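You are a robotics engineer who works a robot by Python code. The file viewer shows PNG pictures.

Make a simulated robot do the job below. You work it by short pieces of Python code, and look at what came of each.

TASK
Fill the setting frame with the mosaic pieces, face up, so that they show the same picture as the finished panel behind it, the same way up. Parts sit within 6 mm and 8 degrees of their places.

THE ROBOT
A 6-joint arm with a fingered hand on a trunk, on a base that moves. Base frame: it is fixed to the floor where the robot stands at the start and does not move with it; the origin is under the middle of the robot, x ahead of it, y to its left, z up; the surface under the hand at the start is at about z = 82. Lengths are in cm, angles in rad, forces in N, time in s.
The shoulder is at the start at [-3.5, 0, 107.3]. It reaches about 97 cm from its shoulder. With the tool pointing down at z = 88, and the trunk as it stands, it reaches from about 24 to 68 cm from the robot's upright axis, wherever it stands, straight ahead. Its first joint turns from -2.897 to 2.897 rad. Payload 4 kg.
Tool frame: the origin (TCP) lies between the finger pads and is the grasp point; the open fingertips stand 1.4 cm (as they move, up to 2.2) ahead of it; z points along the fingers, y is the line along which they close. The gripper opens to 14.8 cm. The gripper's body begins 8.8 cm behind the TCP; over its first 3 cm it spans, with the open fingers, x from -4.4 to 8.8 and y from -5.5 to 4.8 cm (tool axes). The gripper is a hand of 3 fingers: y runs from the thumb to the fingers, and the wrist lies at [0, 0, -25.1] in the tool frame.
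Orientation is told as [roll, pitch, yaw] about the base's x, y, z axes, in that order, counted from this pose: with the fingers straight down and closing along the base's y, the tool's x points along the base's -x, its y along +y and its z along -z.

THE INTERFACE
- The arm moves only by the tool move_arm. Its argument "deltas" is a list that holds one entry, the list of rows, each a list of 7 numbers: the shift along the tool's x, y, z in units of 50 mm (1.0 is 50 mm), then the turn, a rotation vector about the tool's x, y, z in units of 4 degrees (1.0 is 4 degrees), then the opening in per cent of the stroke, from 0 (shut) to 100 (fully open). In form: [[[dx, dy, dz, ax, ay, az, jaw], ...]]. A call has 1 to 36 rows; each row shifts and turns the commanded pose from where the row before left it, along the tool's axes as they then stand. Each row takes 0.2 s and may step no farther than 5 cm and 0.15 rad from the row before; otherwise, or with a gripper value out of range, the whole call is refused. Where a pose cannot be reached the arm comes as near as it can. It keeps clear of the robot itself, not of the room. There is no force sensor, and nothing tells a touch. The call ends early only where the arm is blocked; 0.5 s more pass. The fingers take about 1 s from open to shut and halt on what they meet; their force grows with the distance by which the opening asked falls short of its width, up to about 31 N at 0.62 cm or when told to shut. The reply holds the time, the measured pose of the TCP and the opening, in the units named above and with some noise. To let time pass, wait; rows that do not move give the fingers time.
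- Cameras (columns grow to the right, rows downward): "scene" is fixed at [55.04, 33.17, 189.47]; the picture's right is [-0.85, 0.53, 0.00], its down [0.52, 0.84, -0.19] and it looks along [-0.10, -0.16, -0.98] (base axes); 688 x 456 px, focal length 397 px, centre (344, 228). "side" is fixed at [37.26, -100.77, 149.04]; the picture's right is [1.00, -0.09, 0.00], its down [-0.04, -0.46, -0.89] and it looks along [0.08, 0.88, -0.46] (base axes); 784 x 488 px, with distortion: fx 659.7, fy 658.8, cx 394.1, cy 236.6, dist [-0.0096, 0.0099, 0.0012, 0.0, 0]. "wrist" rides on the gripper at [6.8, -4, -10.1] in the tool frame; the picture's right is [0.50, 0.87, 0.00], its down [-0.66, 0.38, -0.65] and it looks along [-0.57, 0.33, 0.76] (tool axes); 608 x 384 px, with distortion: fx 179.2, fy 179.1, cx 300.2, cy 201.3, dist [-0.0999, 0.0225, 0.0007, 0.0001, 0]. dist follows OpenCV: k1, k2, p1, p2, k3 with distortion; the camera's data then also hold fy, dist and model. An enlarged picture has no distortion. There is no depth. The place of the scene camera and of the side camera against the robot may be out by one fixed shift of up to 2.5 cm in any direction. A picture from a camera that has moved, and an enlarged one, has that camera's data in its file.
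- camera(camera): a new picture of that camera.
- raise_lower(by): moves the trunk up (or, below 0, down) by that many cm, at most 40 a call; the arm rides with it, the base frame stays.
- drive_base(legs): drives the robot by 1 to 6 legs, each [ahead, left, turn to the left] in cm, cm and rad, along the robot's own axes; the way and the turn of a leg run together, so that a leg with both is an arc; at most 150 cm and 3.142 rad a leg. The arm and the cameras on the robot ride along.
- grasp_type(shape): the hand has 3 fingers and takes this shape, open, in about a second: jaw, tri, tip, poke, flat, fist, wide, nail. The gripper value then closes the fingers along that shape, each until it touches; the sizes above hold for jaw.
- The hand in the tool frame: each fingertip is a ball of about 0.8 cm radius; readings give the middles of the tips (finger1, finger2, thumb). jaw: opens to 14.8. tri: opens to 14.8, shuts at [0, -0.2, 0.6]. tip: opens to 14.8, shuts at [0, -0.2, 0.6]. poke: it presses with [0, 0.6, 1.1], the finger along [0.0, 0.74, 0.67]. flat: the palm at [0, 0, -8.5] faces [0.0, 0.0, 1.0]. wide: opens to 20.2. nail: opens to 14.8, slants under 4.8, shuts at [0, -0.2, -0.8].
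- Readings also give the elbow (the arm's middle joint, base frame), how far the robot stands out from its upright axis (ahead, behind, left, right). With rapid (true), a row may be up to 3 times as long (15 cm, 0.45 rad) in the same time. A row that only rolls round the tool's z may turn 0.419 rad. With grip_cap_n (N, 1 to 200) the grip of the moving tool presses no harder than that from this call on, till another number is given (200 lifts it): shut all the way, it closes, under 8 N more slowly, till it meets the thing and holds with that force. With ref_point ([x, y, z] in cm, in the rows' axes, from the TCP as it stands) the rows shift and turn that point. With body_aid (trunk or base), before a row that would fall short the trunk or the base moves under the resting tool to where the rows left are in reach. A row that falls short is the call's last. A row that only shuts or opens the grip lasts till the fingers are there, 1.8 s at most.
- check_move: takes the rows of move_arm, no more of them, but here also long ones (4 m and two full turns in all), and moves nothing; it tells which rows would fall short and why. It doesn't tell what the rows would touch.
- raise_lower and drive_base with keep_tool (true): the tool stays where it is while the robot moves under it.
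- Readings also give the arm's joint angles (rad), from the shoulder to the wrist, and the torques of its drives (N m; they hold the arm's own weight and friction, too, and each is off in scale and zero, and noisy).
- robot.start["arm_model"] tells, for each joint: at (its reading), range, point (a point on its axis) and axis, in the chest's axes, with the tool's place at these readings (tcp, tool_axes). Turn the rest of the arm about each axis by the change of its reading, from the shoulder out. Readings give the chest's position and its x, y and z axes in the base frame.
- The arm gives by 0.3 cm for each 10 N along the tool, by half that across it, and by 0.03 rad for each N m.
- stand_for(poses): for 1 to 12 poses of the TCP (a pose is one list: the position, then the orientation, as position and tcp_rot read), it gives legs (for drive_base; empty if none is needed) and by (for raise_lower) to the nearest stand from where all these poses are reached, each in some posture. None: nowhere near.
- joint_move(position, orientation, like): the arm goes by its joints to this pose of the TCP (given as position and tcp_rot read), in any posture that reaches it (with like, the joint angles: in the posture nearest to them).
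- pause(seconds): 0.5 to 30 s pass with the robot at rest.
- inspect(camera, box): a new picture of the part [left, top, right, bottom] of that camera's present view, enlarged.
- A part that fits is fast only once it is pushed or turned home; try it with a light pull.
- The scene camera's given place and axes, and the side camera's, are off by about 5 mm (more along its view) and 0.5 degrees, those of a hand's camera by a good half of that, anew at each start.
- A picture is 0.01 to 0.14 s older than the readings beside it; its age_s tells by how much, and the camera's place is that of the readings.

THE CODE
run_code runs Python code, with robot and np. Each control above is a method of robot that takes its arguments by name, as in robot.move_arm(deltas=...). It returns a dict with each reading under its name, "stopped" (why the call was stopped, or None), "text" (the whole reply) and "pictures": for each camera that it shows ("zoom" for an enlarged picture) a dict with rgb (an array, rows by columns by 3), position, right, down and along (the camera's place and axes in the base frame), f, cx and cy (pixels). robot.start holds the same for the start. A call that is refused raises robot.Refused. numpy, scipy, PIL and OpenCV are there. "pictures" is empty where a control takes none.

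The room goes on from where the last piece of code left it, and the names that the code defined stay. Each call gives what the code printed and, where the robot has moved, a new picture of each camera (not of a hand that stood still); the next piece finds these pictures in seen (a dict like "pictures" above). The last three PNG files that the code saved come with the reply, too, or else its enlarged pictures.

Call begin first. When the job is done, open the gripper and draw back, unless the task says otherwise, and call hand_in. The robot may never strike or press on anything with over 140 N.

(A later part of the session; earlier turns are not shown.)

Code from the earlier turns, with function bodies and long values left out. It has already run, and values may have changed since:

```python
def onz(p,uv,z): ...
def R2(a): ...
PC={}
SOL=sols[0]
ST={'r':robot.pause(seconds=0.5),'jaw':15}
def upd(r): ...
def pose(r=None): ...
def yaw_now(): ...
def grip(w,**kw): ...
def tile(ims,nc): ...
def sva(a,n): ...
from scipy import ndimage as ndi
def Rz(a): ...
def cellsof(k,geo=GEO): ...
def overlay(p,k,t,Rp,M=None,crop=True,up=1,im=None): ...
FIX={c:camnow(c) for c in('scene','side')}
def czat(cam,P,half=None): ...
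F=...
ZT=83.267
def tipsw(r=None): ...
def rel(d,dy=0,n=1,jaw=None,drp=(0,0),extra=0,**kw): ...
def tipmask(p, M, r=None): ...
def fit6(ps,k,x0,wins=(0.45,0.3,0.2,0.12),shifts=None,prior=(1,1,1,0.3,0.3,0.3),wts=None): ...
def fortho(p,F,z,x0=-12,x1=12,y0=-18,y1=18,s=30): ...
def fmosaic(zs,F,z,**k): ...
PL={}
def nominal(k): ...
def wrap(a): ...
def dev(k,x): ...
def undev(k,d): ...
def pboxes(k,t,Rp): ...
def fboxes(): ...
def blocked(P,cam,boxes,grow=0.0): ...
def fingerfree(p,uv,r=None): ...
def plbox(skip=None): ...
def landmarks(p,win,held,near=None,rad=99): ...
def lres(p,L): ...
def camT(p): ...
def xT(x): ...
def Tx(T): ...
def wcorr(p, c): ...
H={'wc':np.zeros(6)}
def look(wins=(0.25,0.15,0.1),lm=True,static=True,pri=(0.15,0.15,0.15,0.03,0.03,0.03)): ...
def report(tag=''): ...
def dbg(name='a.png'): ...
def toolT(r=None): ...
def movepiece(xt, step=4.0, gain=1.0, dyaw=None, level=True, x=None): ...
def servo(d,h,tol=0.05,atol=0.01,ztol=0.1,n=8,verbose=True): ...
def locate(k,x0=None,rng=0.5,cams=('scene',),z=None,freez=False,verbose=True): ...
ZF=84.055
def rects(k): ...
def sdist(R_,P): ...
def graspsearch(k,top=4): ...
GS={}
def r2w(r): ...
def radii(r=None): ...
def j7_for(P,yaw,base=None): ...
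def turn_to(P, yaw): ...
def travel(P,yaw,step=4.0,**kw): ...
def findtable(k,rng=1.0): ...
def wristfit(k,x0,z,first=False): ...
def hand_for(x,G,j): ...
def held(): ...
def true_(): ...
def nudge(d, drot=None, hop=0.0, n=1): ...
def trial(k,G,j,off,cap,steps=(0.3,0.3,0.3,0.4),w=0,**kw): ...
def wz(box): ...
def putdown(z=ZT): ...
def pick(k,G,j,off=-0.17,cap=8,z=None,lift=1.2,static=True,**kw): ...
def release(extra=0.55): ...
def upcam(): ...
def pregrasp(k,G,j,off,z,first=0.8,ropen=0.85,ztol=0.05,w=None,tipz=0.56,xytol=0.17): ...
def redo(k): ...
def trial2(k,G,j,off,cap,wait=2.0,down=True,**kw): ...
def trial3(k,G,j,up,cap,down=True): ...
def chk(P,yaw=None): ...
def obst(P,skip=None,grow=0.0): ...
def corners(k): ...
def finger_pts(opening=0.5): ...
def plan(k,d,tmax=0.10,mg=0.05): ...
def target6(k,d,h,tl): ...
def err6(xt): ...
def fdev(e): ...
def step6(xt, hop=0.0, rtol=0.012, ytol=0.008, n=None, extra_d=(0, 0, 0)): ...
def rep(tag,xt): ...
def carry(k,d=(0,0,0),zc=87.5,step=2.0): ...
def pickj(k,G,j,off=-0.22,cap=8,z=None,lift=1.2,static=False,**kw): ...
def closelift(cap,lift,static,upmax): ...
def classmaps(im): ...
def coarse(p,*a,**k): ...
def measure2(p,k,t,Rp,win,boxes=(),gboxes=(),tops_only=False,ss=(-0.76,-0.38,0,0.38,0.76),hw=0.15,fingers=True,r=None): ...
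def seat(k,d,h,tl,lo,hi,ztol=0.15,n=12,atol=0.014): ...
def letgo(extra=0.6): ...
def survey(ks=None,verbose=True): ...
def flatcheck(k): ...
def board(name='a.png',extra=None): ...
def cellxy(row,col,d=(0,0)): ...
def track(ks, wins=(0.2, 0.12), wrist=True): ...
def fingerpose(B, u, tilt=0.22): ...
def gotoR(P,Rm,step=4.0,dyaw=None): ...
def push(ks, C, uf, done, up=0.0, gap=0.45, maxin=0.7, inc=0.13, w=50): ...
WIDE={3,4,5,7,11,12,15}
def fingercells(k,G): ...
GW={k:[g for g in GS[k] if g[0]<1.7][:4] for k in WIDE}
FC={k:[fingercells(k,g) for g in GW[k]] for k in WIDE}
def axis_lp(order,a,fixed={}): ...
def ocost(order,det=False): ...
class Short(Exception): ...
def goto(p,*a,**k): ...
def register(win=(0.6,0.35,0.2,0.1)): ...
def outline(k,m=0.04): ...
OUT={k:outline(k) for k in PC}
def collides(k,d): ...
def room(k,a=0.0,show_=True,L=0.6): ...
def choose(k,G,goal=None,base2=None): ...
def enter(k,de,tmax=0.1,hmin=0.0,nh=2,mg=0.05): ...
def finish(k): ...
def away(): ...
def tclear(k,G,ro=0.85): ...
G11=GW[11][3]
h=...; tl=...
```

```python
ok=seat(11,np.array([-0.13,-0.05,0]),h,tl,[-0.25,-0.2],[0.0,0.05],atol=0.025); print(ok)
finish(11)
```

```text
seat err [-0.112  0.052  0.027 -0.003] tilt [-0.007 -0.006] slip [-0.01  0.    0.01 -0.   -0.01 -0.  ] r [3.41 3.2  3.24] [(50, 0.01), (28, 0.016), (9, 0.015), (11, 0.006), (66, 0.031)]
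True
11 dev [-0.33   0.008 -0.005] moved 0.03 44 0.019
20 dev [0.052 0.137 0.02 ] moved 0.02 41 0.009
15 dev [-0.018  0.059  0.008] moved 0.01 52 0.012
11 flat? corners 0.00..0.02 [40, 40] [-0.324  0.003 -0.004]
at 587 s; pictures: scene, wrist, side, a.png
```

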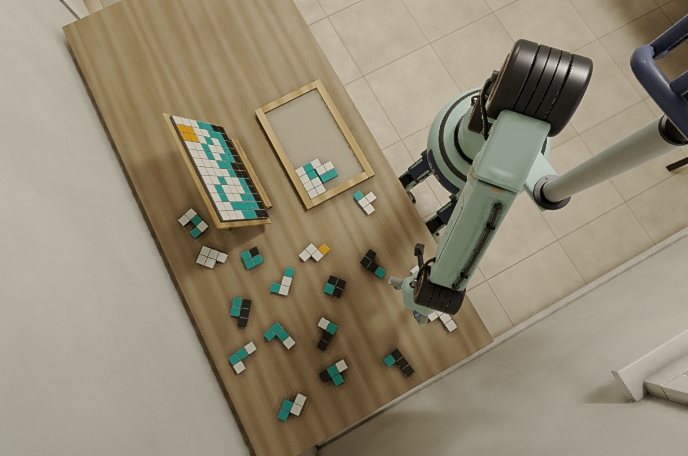

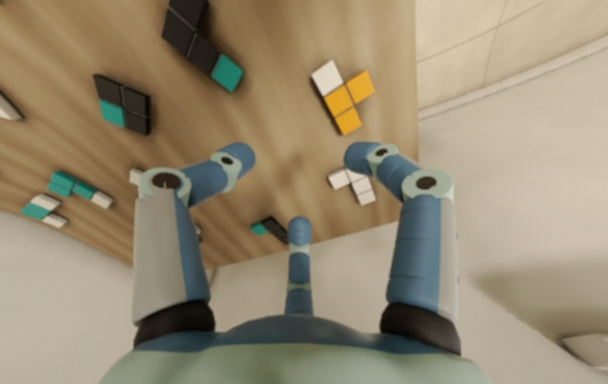

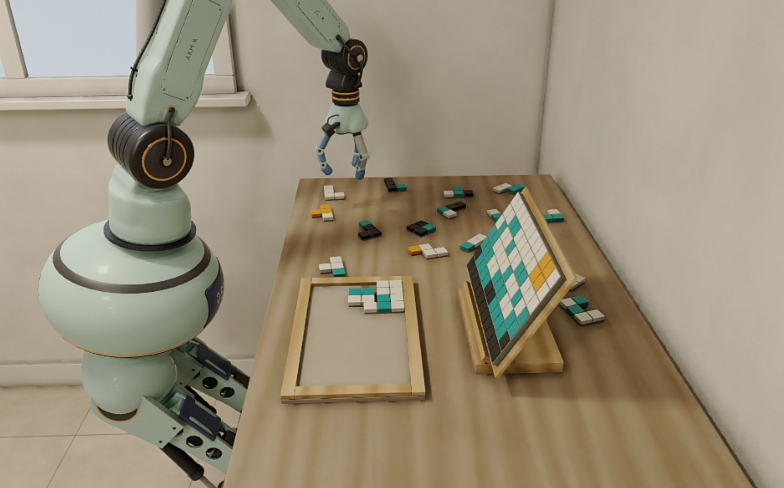

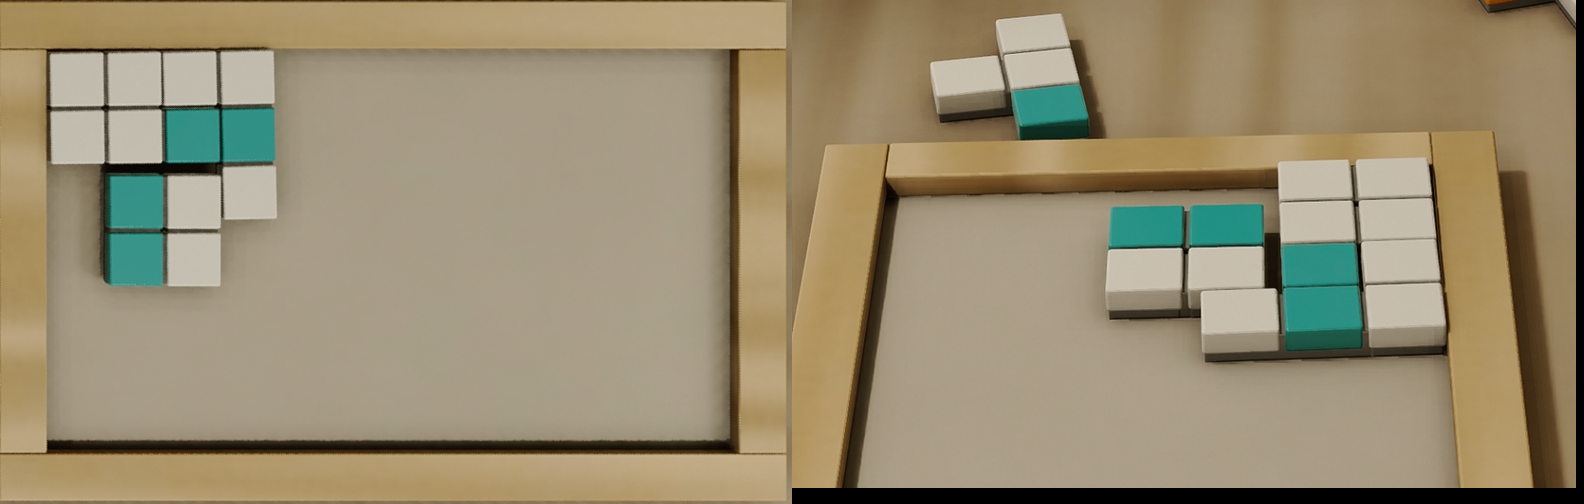

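```python
def face(k,row,col,uf,shift=0.0):
    # point on the side of a set piece's cell that faces against uf
    q,cs=SOL[k]; i=cs.index((6-row,11-col)); x=PL[k]; c=x[:2]+R2(x[2])@cellsof(k)[i]; u=R2(F[2]+dev(k,x)[2])@np.array(uf,float)
    return c-1.11*u+shift*np.array([-u[1],u[0]])
push([11,20],face(11,2,1,(0,-1),-0.6),(0,-1),lambda:dev(11,PL[11])[1]<-0.1,gap=0.35)
push([11,15],face(11,3,1,(1,0),-1.2),(1,0),lambda:dev(11,PL[11])[0]>0.06,maxin=0.9)
away(); survey(); board(); room(6)
```

```text
tips [-0.08  1.46  1.54] {11: (array([-0.32 ,  0.03 , -0.004]), [33, 1]), 20: (array([0.059, 0.136, 0.016]), [37, 17])}
 in -0.22 tip -0.94 r 4.47 {11: (array([-0.32 ,  0.031, -0.004]), [33, 1]), 20: (array([0.059, 0.137, 0.016]), [37, 17])}
 in -0.09 tip -0.55 r 4.47 {11: (array([-0.314,  0.018, -0.005]), [31, 3]), 20: (array([0.057, 0.127, 0.018]), [35, 19])}
 in 0.04 tip -0.60 r 4.47 {11: (array([-0.287, -0.039, -0.011]), [32, 4]), 20: (array([0.039, 0.078, 0.029]), [36, 18])}
 in 0.17 tip -0.37 r 4.47 {11: (array([-0.261, -0.172, -0.003]), [31, 3]), 20: (array([ 0.018, -0.013,  0.042]), [34, 19])}
tips [1.35 1.41 0.06] {11: (array([-0.252, -0.207, -0.008]), [37, 15]), 15: (array([-0.024,  0.059,  0.002]), [28, 46])}
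 in -0.15 tip -0.74 r 4.52 {11: (array([-0.214, -0.209, -0.007]), [37, 11]), 15: (array([-0.026,  0.06 ,  0.   ]), [21, 45])}
 in -0.02 tip -0.46 r 4.52 {11: (array([-0.115, -0.195, -0.011]), [35, 12]), 15: (array([-0.027,  0.06 ,  0.   ]), [16, 43])}
 in 0.11 tip -0.46 r 4.52 {11: (array([ 0.009, -0.2  , -0.004]), [38, 11]), 15: (array([-0.028,  0.06 , -0.001]), [23, 42])}
 in 0.24 tip -0.38 r 4.53 {11: (array([ 0.078, -0.21 , -0.   ]), [38, 9]), 15: (array([-0.022,  0.068,  0.004]), [27, 40])}
20 dev [ 0.003 -0.034  0.047] moved 0.03 40 0.012
15 dev [-0.043  0.048  0.003] moved 0.03 52 0.008
11 dev [ 0.074 -0.217  0.004] moved 0.01 43 0.019
6 room x -0.60..0.00  y -0.30..0.05 best -0.15 -0.1
at 609 s; pictures: scene, wrist, side, a.png
```

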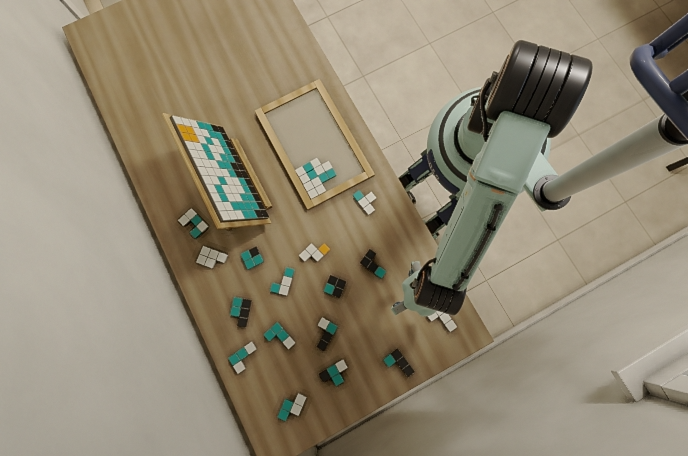

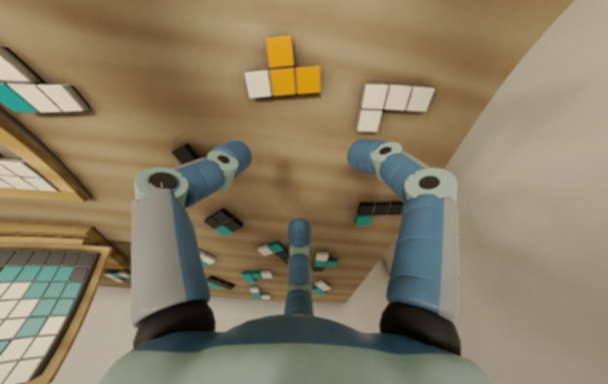

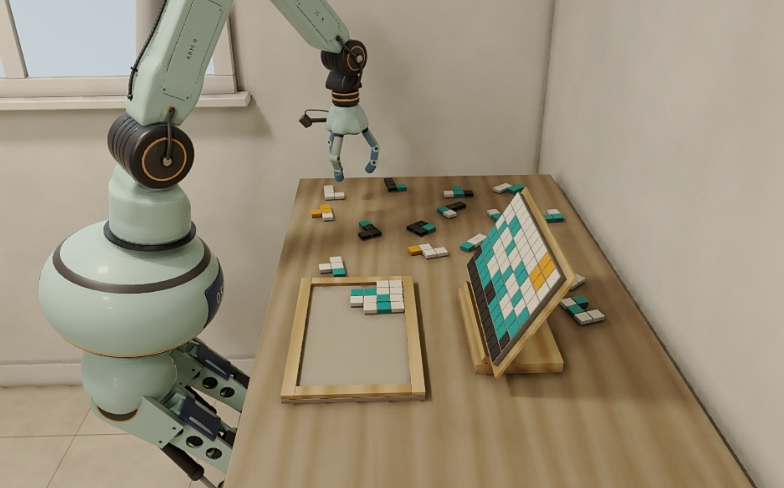

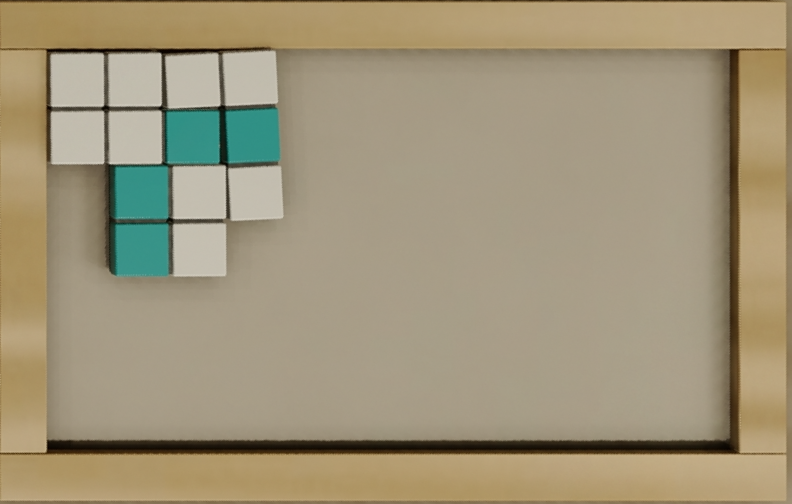

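```python
def pickn(k,G,j,off=0.33,cap=5,z=None,lift=1.2,w=32,**kw):
    z=ZT if z is None else z
    if ST['r']['shape']!='nail':
        upd(robot.grasp_type(shape='nail'))
    grip(w)
    if pregrasp(k,G,j,off,z,ztol=0.06,w=w,tipz=-0.8,**kw) is None: return False
    return closelift(cap,lift,False,0.6)
upd(robot.drive_base(legs=[[2,2,0]])); print(ST['r']['robot x, y, heading'])
findtable(6); G6=GS[6][0]; j,o=choose(6,G6); print(j,o)
if pickn(6,G6,j):
    carry(6); h,tl=enter(6,[-0.25,-0.11,0],tmax=0.05); dbg()
```

```text
[9.92, 18.12, 0.005]
2 [(0, 2.45, 0.64, 2.47, -2.6), (1, -1.74, 2.73, 0.37, 1.59), (2, 0.36, -1.46, -1.72, -0.5)]
pre 4 [73.841 30.715  0.182 83.271] err [ 0.108 -0.079 -0.005] radii [3.146 3.085 3.18 ]
held [74.04  30.76  84.293  0.013  0.004  0.186] up [0.349 0.363 0.41 ] r [2.108 2.08  2.38 ] slip [ 0.004  0.007 -0.007  0.     0.002  0.   ] [(39, 0.008)]
over dev [-0.036  0.052 -0.006] h 2.18 (2.16..2.20) tilt [0.008 0.01 ] slip [ 0.01 -0.01 -0.02] c [-0.03  0.02  0.17] [(32, 0.012), (22, 0.021), (16, 0.025), (8, 0.005), (71, 0.026)]
 up [0.301 0.32  0.355] joints [0.435, 0.229, 0.0, 2.328, 0.154, 0.454, -0.675]
plan h 0.46 slope [ 0.   -0.05] corners 0.37..0.61
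hover err [ 0.016  0.03  -0.015 -0.005] tilt [ 0.001 -0.004] slip [ 0.   -0.01 -0.01 -0.   -0.    0.  ] r [2.11 2.08 2.38] [(37, 0.009), (23, 0.011), (16, 0.017), (7, 0.008), (78, 0.026)]
hover err [ 0.008  0.026  0.021 -0.007] tilt [ 0.002 -0.002] slip [-0. -0.  0. -0. -0. -0.] r [2.11 2.08 2.38] [(36, 0.006), (23, 0.01), (16, 0.024), (7, 0.003), (77, 0.032)]
hover err [-0.129 -0.022 -0.007 -0.005] tilt [ 0.002 -0.004] slip [ 0.  0. -0.  0.  0.  0.] r [2.11 2.08 2.38] [(35, 0.009), (23, 0.013), (16, 0.02), (7, 0.007), (79, 0.026)]
down err [ 0.062 -0.134  0.013 -0.005] tilt [ 0.002 -0.004] slip [-0.01  0.    0.01  0.    0.    0.  ] r [2.11 2.08 2.38] [(37, 0.009), (23, 0.013), (15, 0.019), (6, 0.009), (82, 0.025)]
at 635 s; pictures: scene, wrist, side, a.png
```

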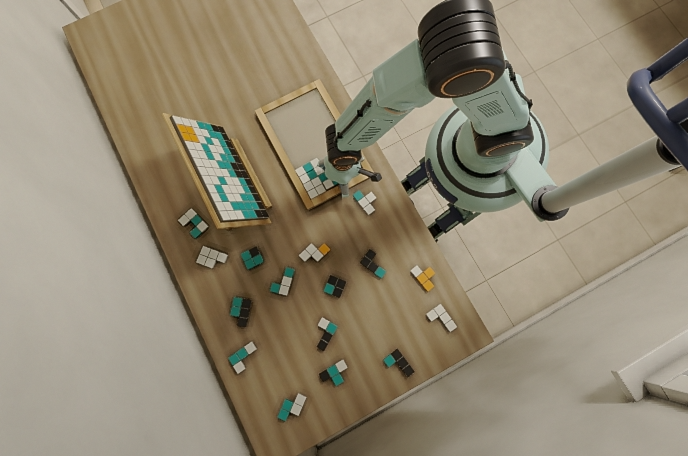

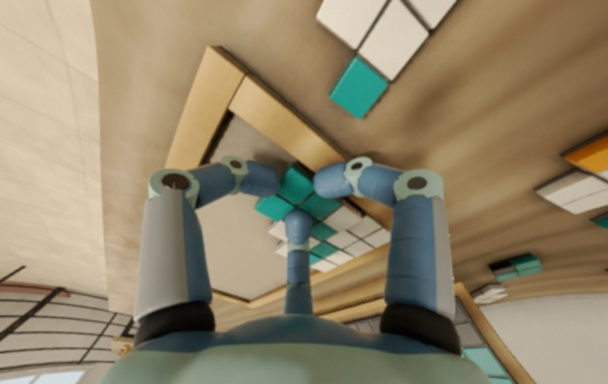

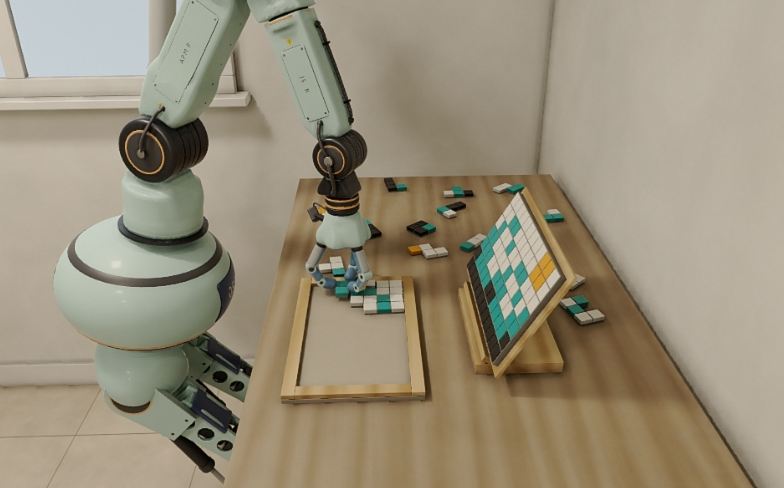

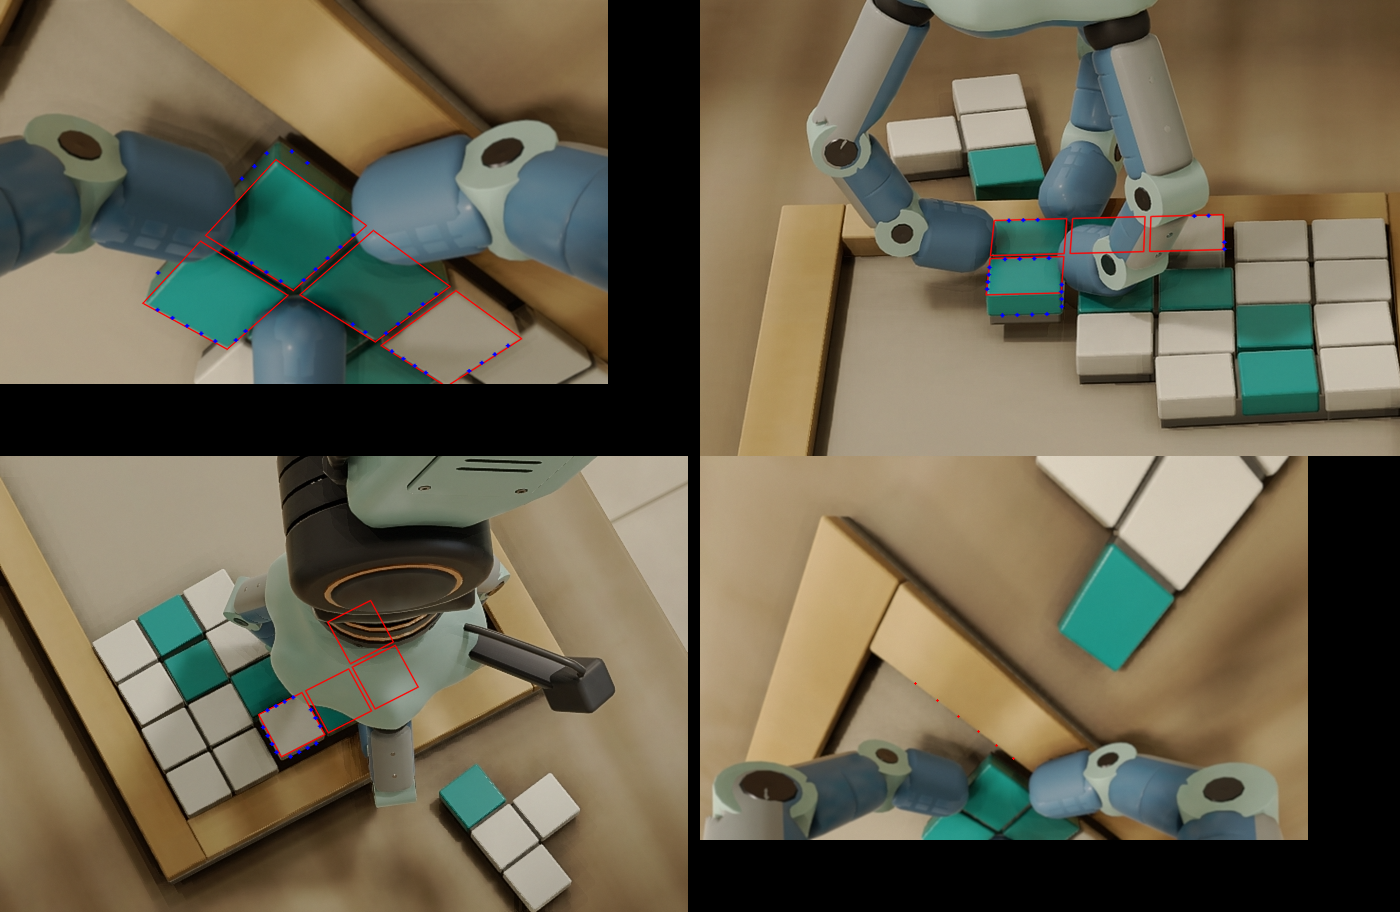

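```python
finish(6)
push([6,11,15],face(6,4,0,(1,0),-0.7),(1,0),lambda:dev(6,PL[6])[0]>0.08,maxin=0.7)
push([20,11,6],face(20,2,3,(0,1),-0.7),(0,1),lambda:dev(20,PL[20])[1]>0.15 and dev(11,PL[11])[1]>0.08,maxin=0.75)
away(); survey(); board()
```

```text
6 dev [-0.201 -0.226 -0.01 ] moved 0.01 39 0.005
20 dev [ 0.003 -0.034  0.047] moved 0.00 40 0.012
15 dev [-0.044  0.048  0.004] moved 0.00 52 0.008
11 dev [ 0.072 -0.22   0.008] moved 0.00 36 0.010
6 flat? corners -0.03..0.01 [40, 42] [-0.2  -0.23 -0.01]
tips [1.69 1.67 0.12] {6: (array([-0.19 , -0.234, -0.007]), [33, 21]), 11: (array([ 0.079, -0.216,  0.006]), [32, 16]), 15: (array([-0.02 ,  0.058,  0.005]), [50, 52])}
 in -0.15 tip -0.79 r 4.52 {6: (array([-0.193, -0.234, -0.008]), [30, 21]), 11: (array([ 0.081, -0.215,  0.006]), [30, 14]), 15: (array([-0.019,  0.058,  0.005]), [46, 52])}
 in -0.02 tip -0.87 r 4.52 {6: (array([-0.189, -0.233, -0.008]), [32, 20]), 11: (array([ 0.081, -0.216,  0.005]), [29, 14]), 15: (array([-0.02 ,  0.058,  0.005]), [47, 52])}
 in 0.11 tip -0.58 r 4.52 {6: (array([-0.086, -0.221, -0.013]), [28, 20]), 11: (array([ 0.078, -0.213,  0.007]), [26, 14]), 15: (array([-0.019,  0.059,  0.005]), [45, 52])}
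 in 0.24 tip -0.48 r 4.52 {6: (array([ 0.082, -0.203, -0.006]), [29, 20]), 11: (array([ 0.072, -0.21 ,  0.007]), [28, 14]), 15: (array([ 0.006,  0.059, -0.002]), [43, 52])}
tips [1.48 0.   1.42] {20: (array([ 0.026, -0.025,  0.043]), [35, 11]), 11: (array([ 0.07 , -0.217,  0.004]), [27, 24]), 6: (array([ 0.086, -0.207, -0.009]), [27, 29])}
 in -0.15 tip -0.81 r 4.53 {20: (array([ 0.027, -0.028,  0.044]), [36, 14]), 11: (array([ 0.072, -0.22 ,  0.002]), [27, 22]), 6: (array([ 0.086, -0.207, -0.01 ]), [27, 29])}
 in -0.02 tip -0.55 r 4.53 {20: (array([0.019, 0.015, 0.028]), [35, 13]), 11: (array([ 0.046, -0.173,  0.019]), [26, 22]), 6: (array([ 0.085, -0.204, -0.008]), [28, 28])}
 in 0.11 tip -0.52 r 4.53 {20: (array([0.036, 0.088, 0.02 ]), [36, 12]), 11: (array([ 0.036, -0.099,  0.025]), [26, 22]), 6: (array([ 0.083, -0.162,  0.003]), [28, 28])}
 in 0.24 tip -0.48 r 4.50 {20: (array([0.041, 0.173, 0.005]), [36, 12]), 11: (array([0.052, 0.059, 0.02 ]), [25, 22]), 6: (array([ 0.087, -0.071,  0.023]), [24, 28])}
 in 0.37 tip -0.52 r 4.67 {20: (array([ 0.033,  0.196, -0.   ]), [36, 11]), 11: (array([0.05 , 0.098, 0.021]), [25, 22]), 6: (array([ 0.078, -0.035,  0.025]), [23, 28])}
20 dev [0.025 0.203 0.001] moved 0.01 40 0.008
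15 dev [-0.011  0.1   -0.004] moved 0.04 52 0.014
11 dev [0.048 0.113 0.024] moved 0.01 36 0.008
6 dev [ 0.081 -0.01   0.026] moved 0.03 36 0.008
at 667 s; pictures: scene, wrist, side, a.png
```

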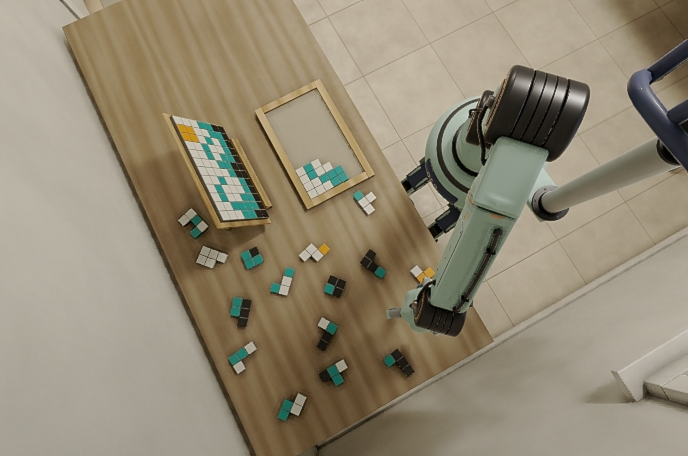

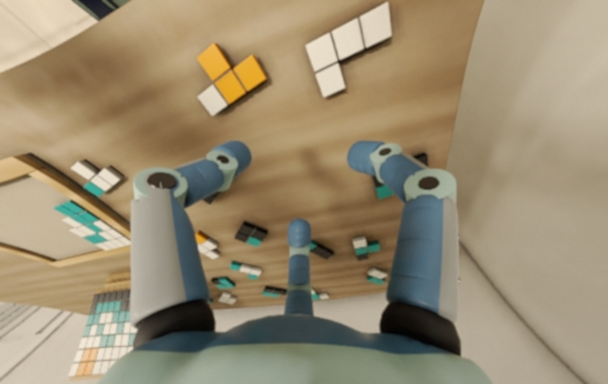

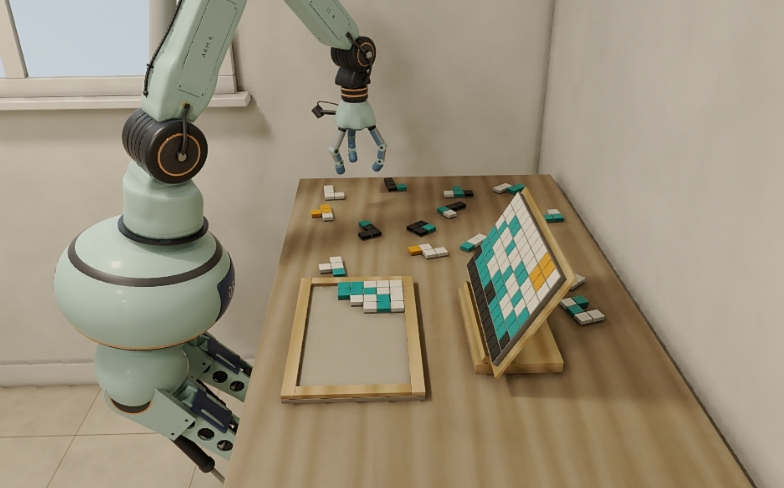

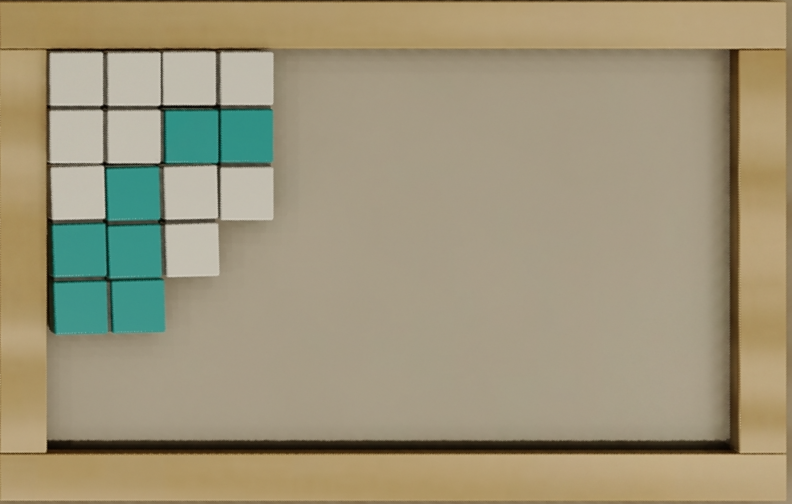

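```python
findtable(12); print([(g[2],f) for g,f in zip(GW[12],FC[12])]); room(12)
def thumbdir(k,G): return np.round(R2(SOL[k][0]*np.pi/2)@np.array([np.cos(np.radians(G[2])),np.sin(np.radians(G[2]))]))
G12=[g for g in GW[12] if thumbdir(12,g)[0]==-1][0]; j,o=choose(12,G12,goal=undev(12,[0.2,-7,0])); print(j,o,tclear(12,G12))
if pickj(12,G12,j):
    carry(12,(0.2,-7.0,0)); h,tl=enter(12,[0.2,-7.0,0],tmax=0.1,nh=1); dbg()
```

```text
[(0, [{6}, {0}, {0, 3}]), (90, [{0}, {0}, {1, 6}]), (180, [{0}, {1}, {0}]), (270, [{1, 3}, {0, 6}, {0}])]
12 room x -0.10..0.10  y -0.60..0.05 best 0.0 -0.1
0 [(0, -0.94, -1.63, -0.4, -0.58), (1, 1.16, 0.46, -2.49, -2.67), (2, -3.03, 2.56, 1.7, 1.52)] (4.06, 16)
pre 9 [55.303 27.651  0.627 83.046] err [ 0.146 -0.008  0.064] radii [4.436 4.536 4.42 ]
held [56.49  27.94  83.902 -0.005  0.035  0.722] up [-0.292 -0.158 -0.108] r [3.348 3.33  0.194] slip [ 0.444 -0.007  0.129 -0.01   0.022  0.076] [(10, 0.004)]
at 681 s; pictures: scene, wrist, side, 1692_zoom.png, 1695_zoom.png, 1697_zoom.png
```

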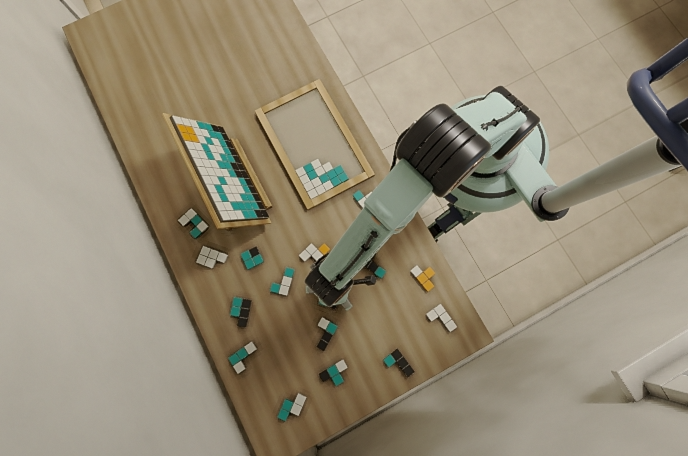

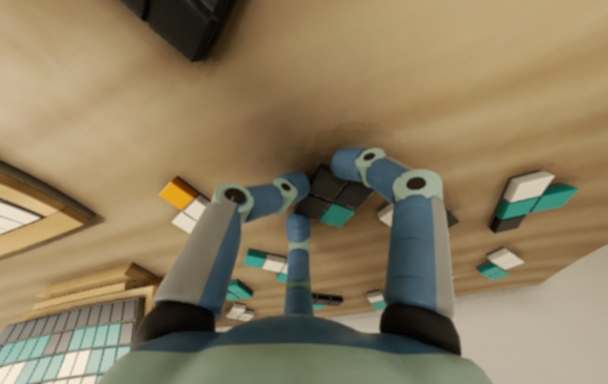

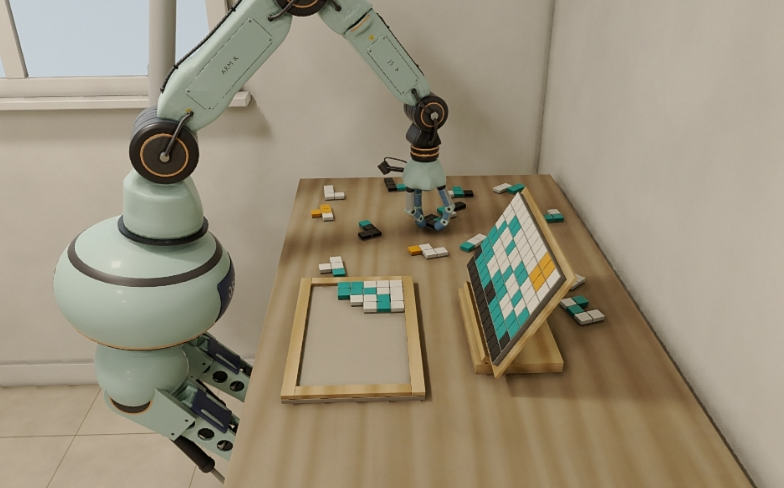

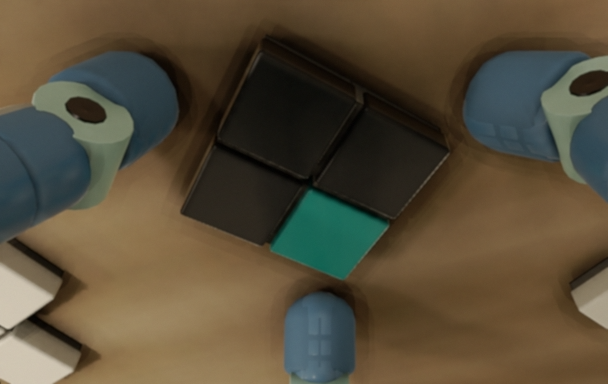

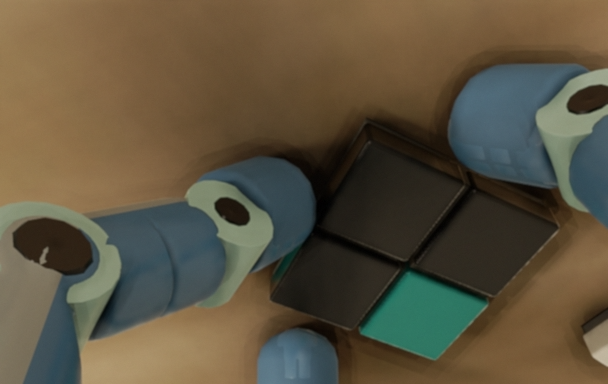

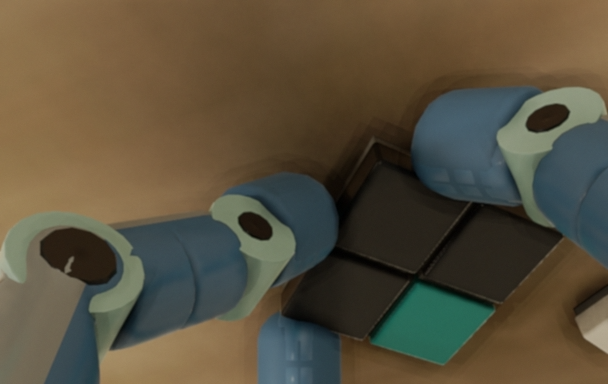

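```python
rel([0,0,-1.1],n=3); grip(60); rel([0,0,5],n=3); away()
_m2=measure2
def measure2(p,k,*a,**kw):
    M=_m2(p,k,*a,**kw)
    if len(M):
        g=PC[k]['g']; gs={tuple(x) for x in g}; m_=g.mean(0)
        inner=np.array([tuple(np.round(r_[:2]+m_+r_[2:4]).astype(int)) in gs for r_ in M]); isK=M[:,11]<0.9
        M=M[~(isK&(inner|(M[:,5]>0)))]
    return M
PC[12]['c']=PC[12]['c']+[1.5,1.5]; print(findtable(12,rng=3.0),PC[12]); p=czat('scene',[*PC[12]['c'],ZT]); sva(overlay(p,12,np.array([*PC[12]['c'],ZT]),Rz(PC[12]['a']),crop=False),'a.png'); print([(g[2],tclear(12,g)) for g in GW[12]])
```

```text
piece 12 differs by 1.18
True {'col': ['T', 'K', 'K', 'K'], 'g': array([[ 0,  0],
       [ 0,  1],
       [-1,  0],
       [-1,  1]]), 'a': 0.6887469177529909, 'c': array([57.922, 29.444])}
[(0, (-0.29, 10)), (90, (1.59, 10)), (180, (2.52, 10)), (270, (0.65, 10))]
at 687 s; pictures: scene, wrist, side, a.png
```

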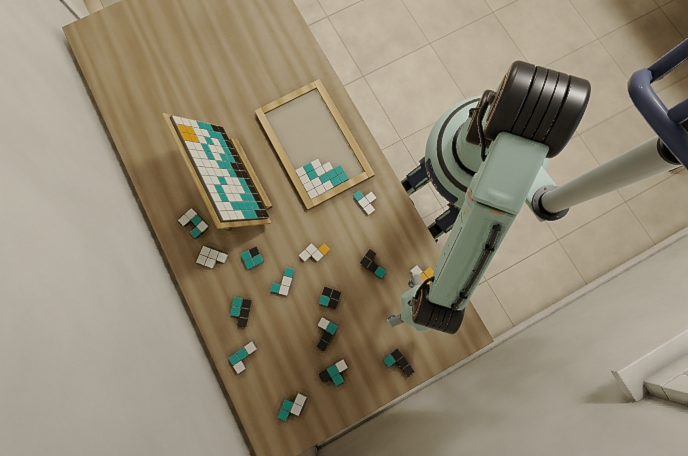

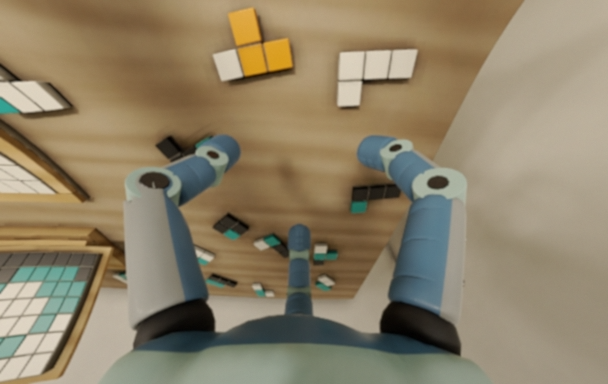

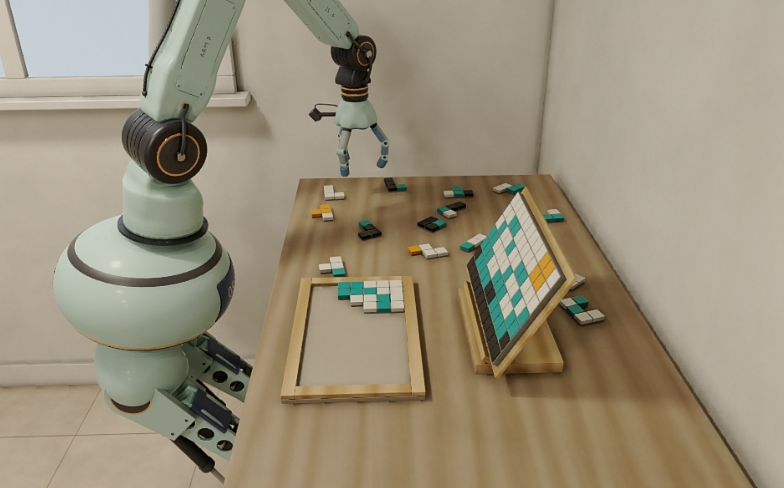

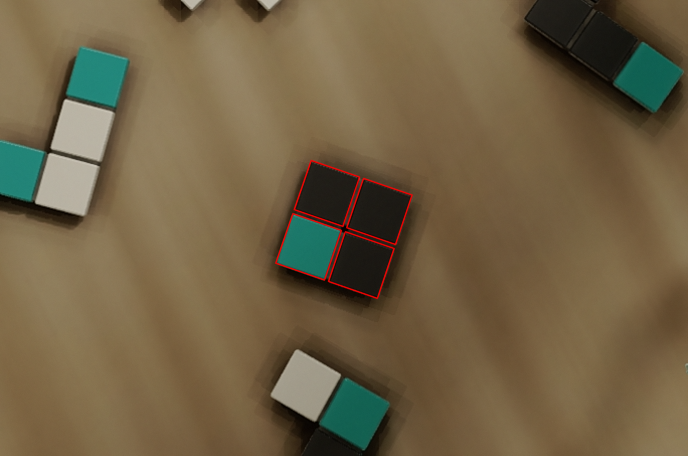

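```python
def closelift(cap,lift,static,upmax,w=0):
    grip(w,grip_cap_n=cap); upd(robot.pause(seconds=2))
    look(wins=(0.4,0.25,0.15,0.1),lm=False,static=False,pri=(0.3,0.3,0.05,0.01,0.01,0.1)); r0=radii()
    if np.ptp(r0)>1.0: print('uneven',r0); return False
    rel([0,0,lift],n=4,extra=2); look(wins=(0.3,0.2,0.1),lm=False,static=static,pri=(0.2,0.2,0.1,0.03,0.03,0.05))
    up=upcam(); print('held',H['x'],'up',up,'r',radii(),'slip',H['slip'],H['q'])
    return np.abs(radii()-r0).max()<0.3 and up.max()<upmax and np.abs(H['x'][3:5]).max()<0.06
def pickj(k,G,j,off=-0.24,cap=8,z=None,lift=1.2,static=False,wc=27,**kw):
    z=ZT if z is None else z
    if ST['r']['shape']!='jaw': upd(robot.grasp_type(shape='jaw'))
    if pregrasp(k,G,j,off,z,ztol=0.06,xytol=0.13,**kw) is None: return False
    return closelift(cap,lift,static,0.05,wc)
j,o=choose(12,G12,goal=undev(12,[0.2,-7,0]))
if pickj(12,G12,j):
    carry(12,(0.2,-7.0,0)); h,tl=enter(12,[0.2,-7.0,0],tmax=0.1,nh=1); dbg()
```

```text
pre 5 [57.942 29.41   0.692 83.267] err [ 0.019  0.12  -0.024] radii [4.262 4.263 4.38 ]
held [57.935 29.429 84.405  0.003 -0.005  0.702] up [-0.319 -0.331 -0.168] r [3.27 3.44 3.23] slip [ 0.021  0.041  0.002  0.003  0.002 -0.011] [(14, 0.002)]
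over dev [ 0.162 -6.891  0.001] h 2.23 (2.22..2.23) tilt [0.003 0.001] slip [ 0.01  0.   -0.  ] c [0.   0.04 0.11] [(14, 0.002), (18, 0.009), (5, 0.006), (45, 0.013), (96, 0.019)]
 up [-0.151 -0.269 -0.119] joints [0.696, 0.23, 0.0, 2.327, 0.248, 0.464, -0.841]
plan h 0.37 slope [-0.085  0.026] corners 0.12..0.61
hover err [-0.095  0.046 -0.089  0.005] tilt [ 0.004 -0.009] slip [-0.03  0.02  0.04  0.   -0.01  0.  ] r [3.39 3.44 3.12] [(15, 0.002), (19, 0.008), (4, 0.009), (32, 0.016), (75, 0.012)]
hover err [-0.037  0.106 -0.102  0.005] tilt [ 0.003 -0.01 ] slip [ 0.   -0.02 -0.02 -0.   -0.   -0.  ] r [3.39 3.44 3.12] [(14, 0.002), (19, 0.008), (3, 0.007), (33, 0.018), (75, 0.011)]
down err [0.07  0.084 0.077 0.013] tilt [ 0.014 -0.012] slip [ 0.   -0.03  0.01  0.01 -0.    0.01] r [3.39 3.44 3.12] [(16, 0.004), (16, 0.015), (3, 0.073), (25, 0.017), (73, 0.009)]
at 708 s; pictures: scene, wrist, side, a.png
```

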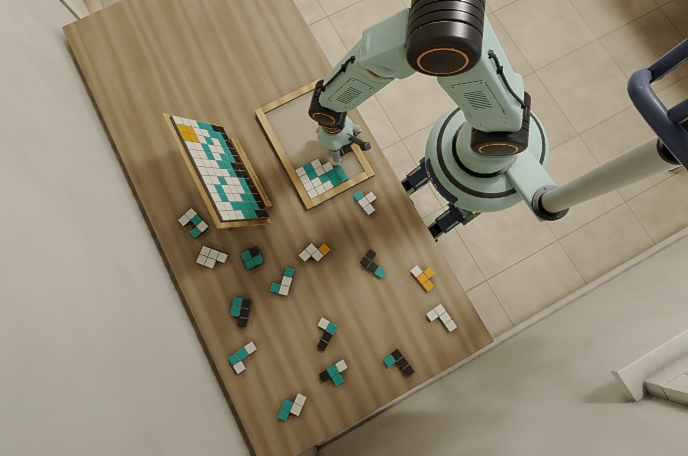

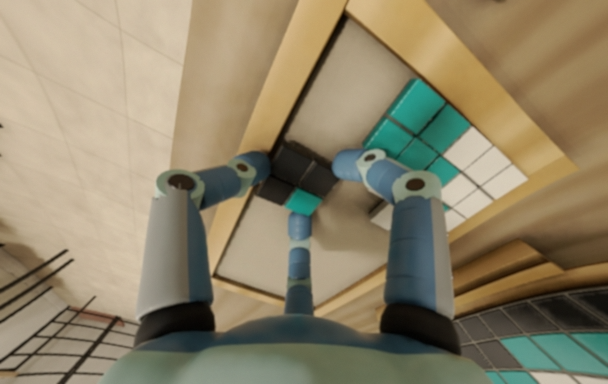

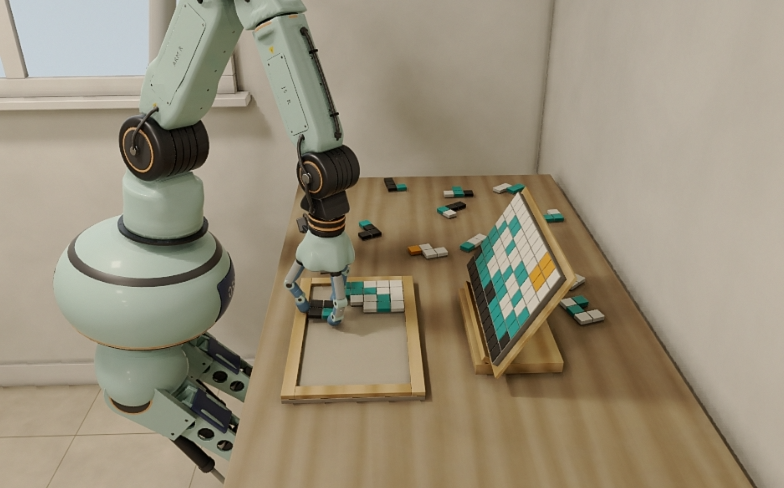

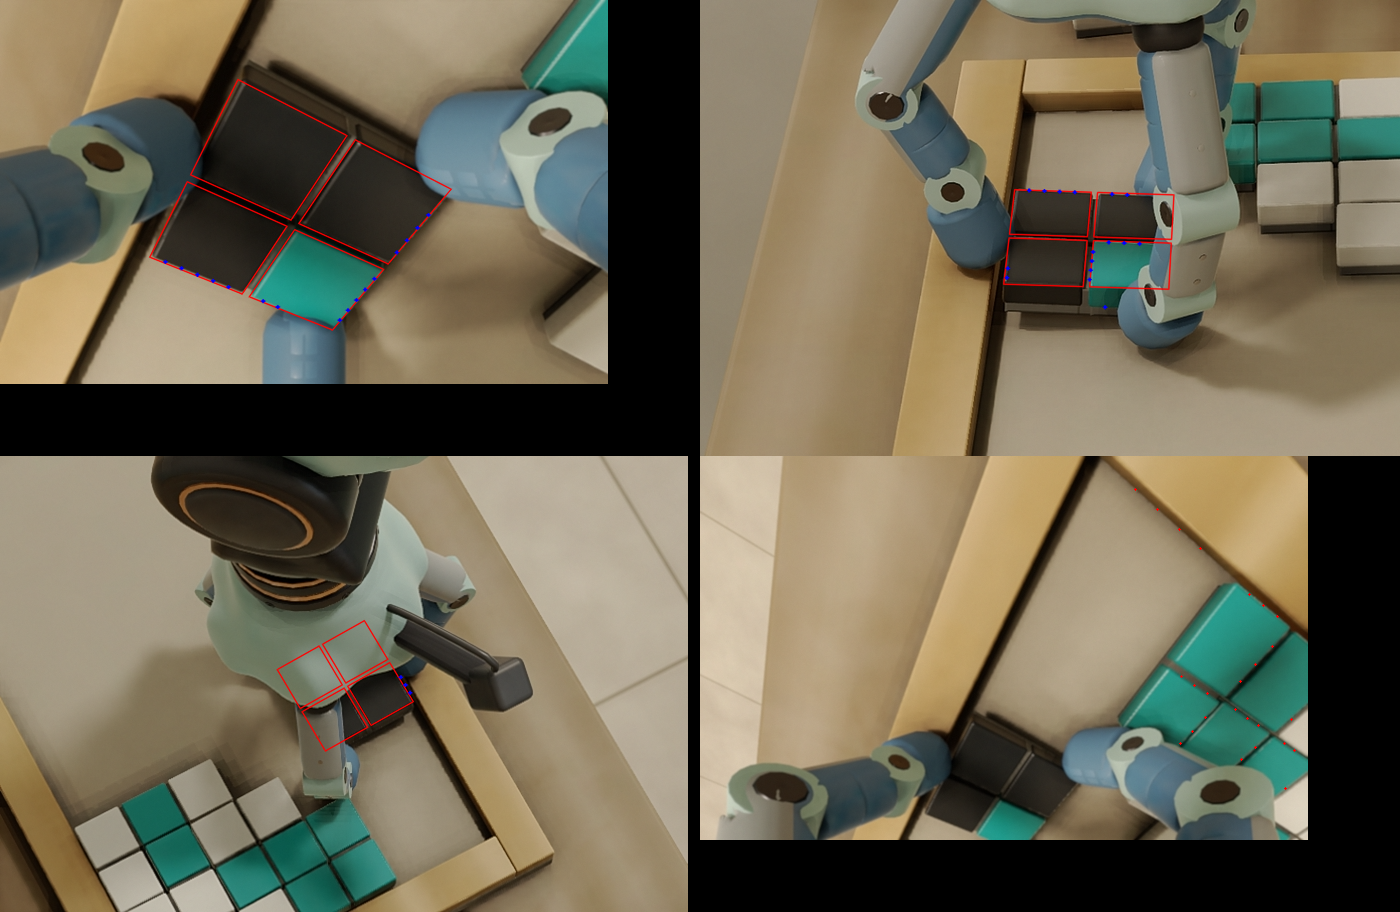

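```python
finish(12)
push([12],face(12,5,0,(-1,0),-1.2),(-1,0),lambda:dev(12,PL[12])[0]<-0.07,maxin=0.7)
def slidestart(C,uf,up=0.0,gap=0.4,w=50,tilt=0.22):
    u=R2(F[2])@np.array(uf,float); u/=np.linalg.norm(u)
    if ST['r']['shape']!='jaw': upd(robot.grasp_type(shape='jaw'))
    grip(w,grip_cap_n=8); B=np.array([*(C-u*(0.65+gap)),ZF+up]); i,yw,Rm=fingerpose(B,u,tilt); t=np.array(ST['r']['fingertips'])[i]
    P=B-Rm@t; gotoR(P+[0,0,4.5],Rm,dyaw=turn_to(P,yw)); gotoR(P+[0,0,1.6],Rm,step=1.5)
    b=tipsw()[i]-(B+[0,0,1.6]); nudge(-b+[0,0,-0.3]); b=(tipsw()[i]-(B+[0,0,1.3]))/2; nudge(-b+[0,0,-1.3],n=3); H['fi']=i
def slide(k,df,others=(),pred=True):
    d=R2(F[2])@np.array(df,float); nudge([*d,0],n=1+int(np.linalg.norm(d)/0.3))
    if pred: PL[k]=PL[k]+[*(R2(F[2])@np.array([0,df[1]] if abs(df[1])>abs(df[0]) else [df[0],0])),0]
    o=track([k,*others],wins=(0.35,0.2,0.12)); print(df,'tip z %.2f r %.2f'%(tipsw()[H['fi'],2]-ZF,radii()[H['fi']]),o)
slidestart(face(12,5,1,(0,1),0.85),(0,1)); print(dev(12,PL[12]))
slide(12,[0,0.45],pred=False)
for i in range(4): slide(12,[-0.03,0.45])
sva(tile([p['rgb'] for p in H['tp']],2),'a.png')
```

```text
12 dev [ 0.395 -6.886 -0.002] moved 0.09 16 0.026
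20 dev [0.025 0.203 0.001] moved 0.00 40 0.008
11 dev [0.048 0.113 0.024] moved 0.00 36 0.008
6 dev [0.078 0.027 0.014] moved 0.04 40 0.013
12 flat? corners -0.02..0.00 [16, 32] [ 0.441 -6.885 -0.009]
tips [1.5  0.09 1.65] {12: (array([ 0.468, -6.891, -0.015]), [32, 0])}
 in -0.15 tip -0.83 r 4.47 {12: (array([ 0.469, -6.89 , -0.016]), [32, 0])}
 in -0.02 tip -0.88 r 4.49 {12: (array([ 0.457, -6.895, -0.014]), [32, 0])}
 in 0.11 tip -0.68 r 4.49 {12: (array([ 0.423, -6.899, -0.003]), [32, 0])}
 in 0.24 tip -0.57 r 4.49 {12: (array([ 0.337, -6.942,  0.012]), [32, 0])}
 in 0.37 tip -0.37 r 4.49 {12: (array([ 0.242, -6.987,  0.034]), [31, 0])}
 in 0.50 tip -0.28 r 4.49 {12: (array([ 0.143, -7.006,  0.073]), [30, 0])}
 in 0.63 tip -0.12 r 4.49 {12: (array([ 0.089, -7.03 ,  0.093]), [32, 0])}
 in 0.76 tip 0.09 r 4.49 {12: (array([ 0.078, -7.041,  0.103]), [27, 0])}
[ 0.078 -7.041  0.103]
[0, 0.45] tip z 0.30 r 4.51 {12: (array([ 0.067, -7.043,  0.105]), [22, 12])}
[-0.03, 0.45] tip z -0.02 r 4.51 {12: (array([ 0.025, -6.452,  0.092]), [22, 8])}
[-0.03, 0.45] tip z -0.02 r 4.51 {12: (array([ 0.037, -6.015,  0.09 ]), [22, 8])}
[-0.03, 0.45] tip z 0.14 r 4.51 {12: (array([ 0.024, -5.617,  0.082]), [23, 7])}
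[-0.03, 0.45] tip z 0.23 r 4.51 {12: (array([ 0.032, -5.13 ,  0.084]), [22, 5])}
at 736 s; pictures: scene, wrist, side, a.png
```

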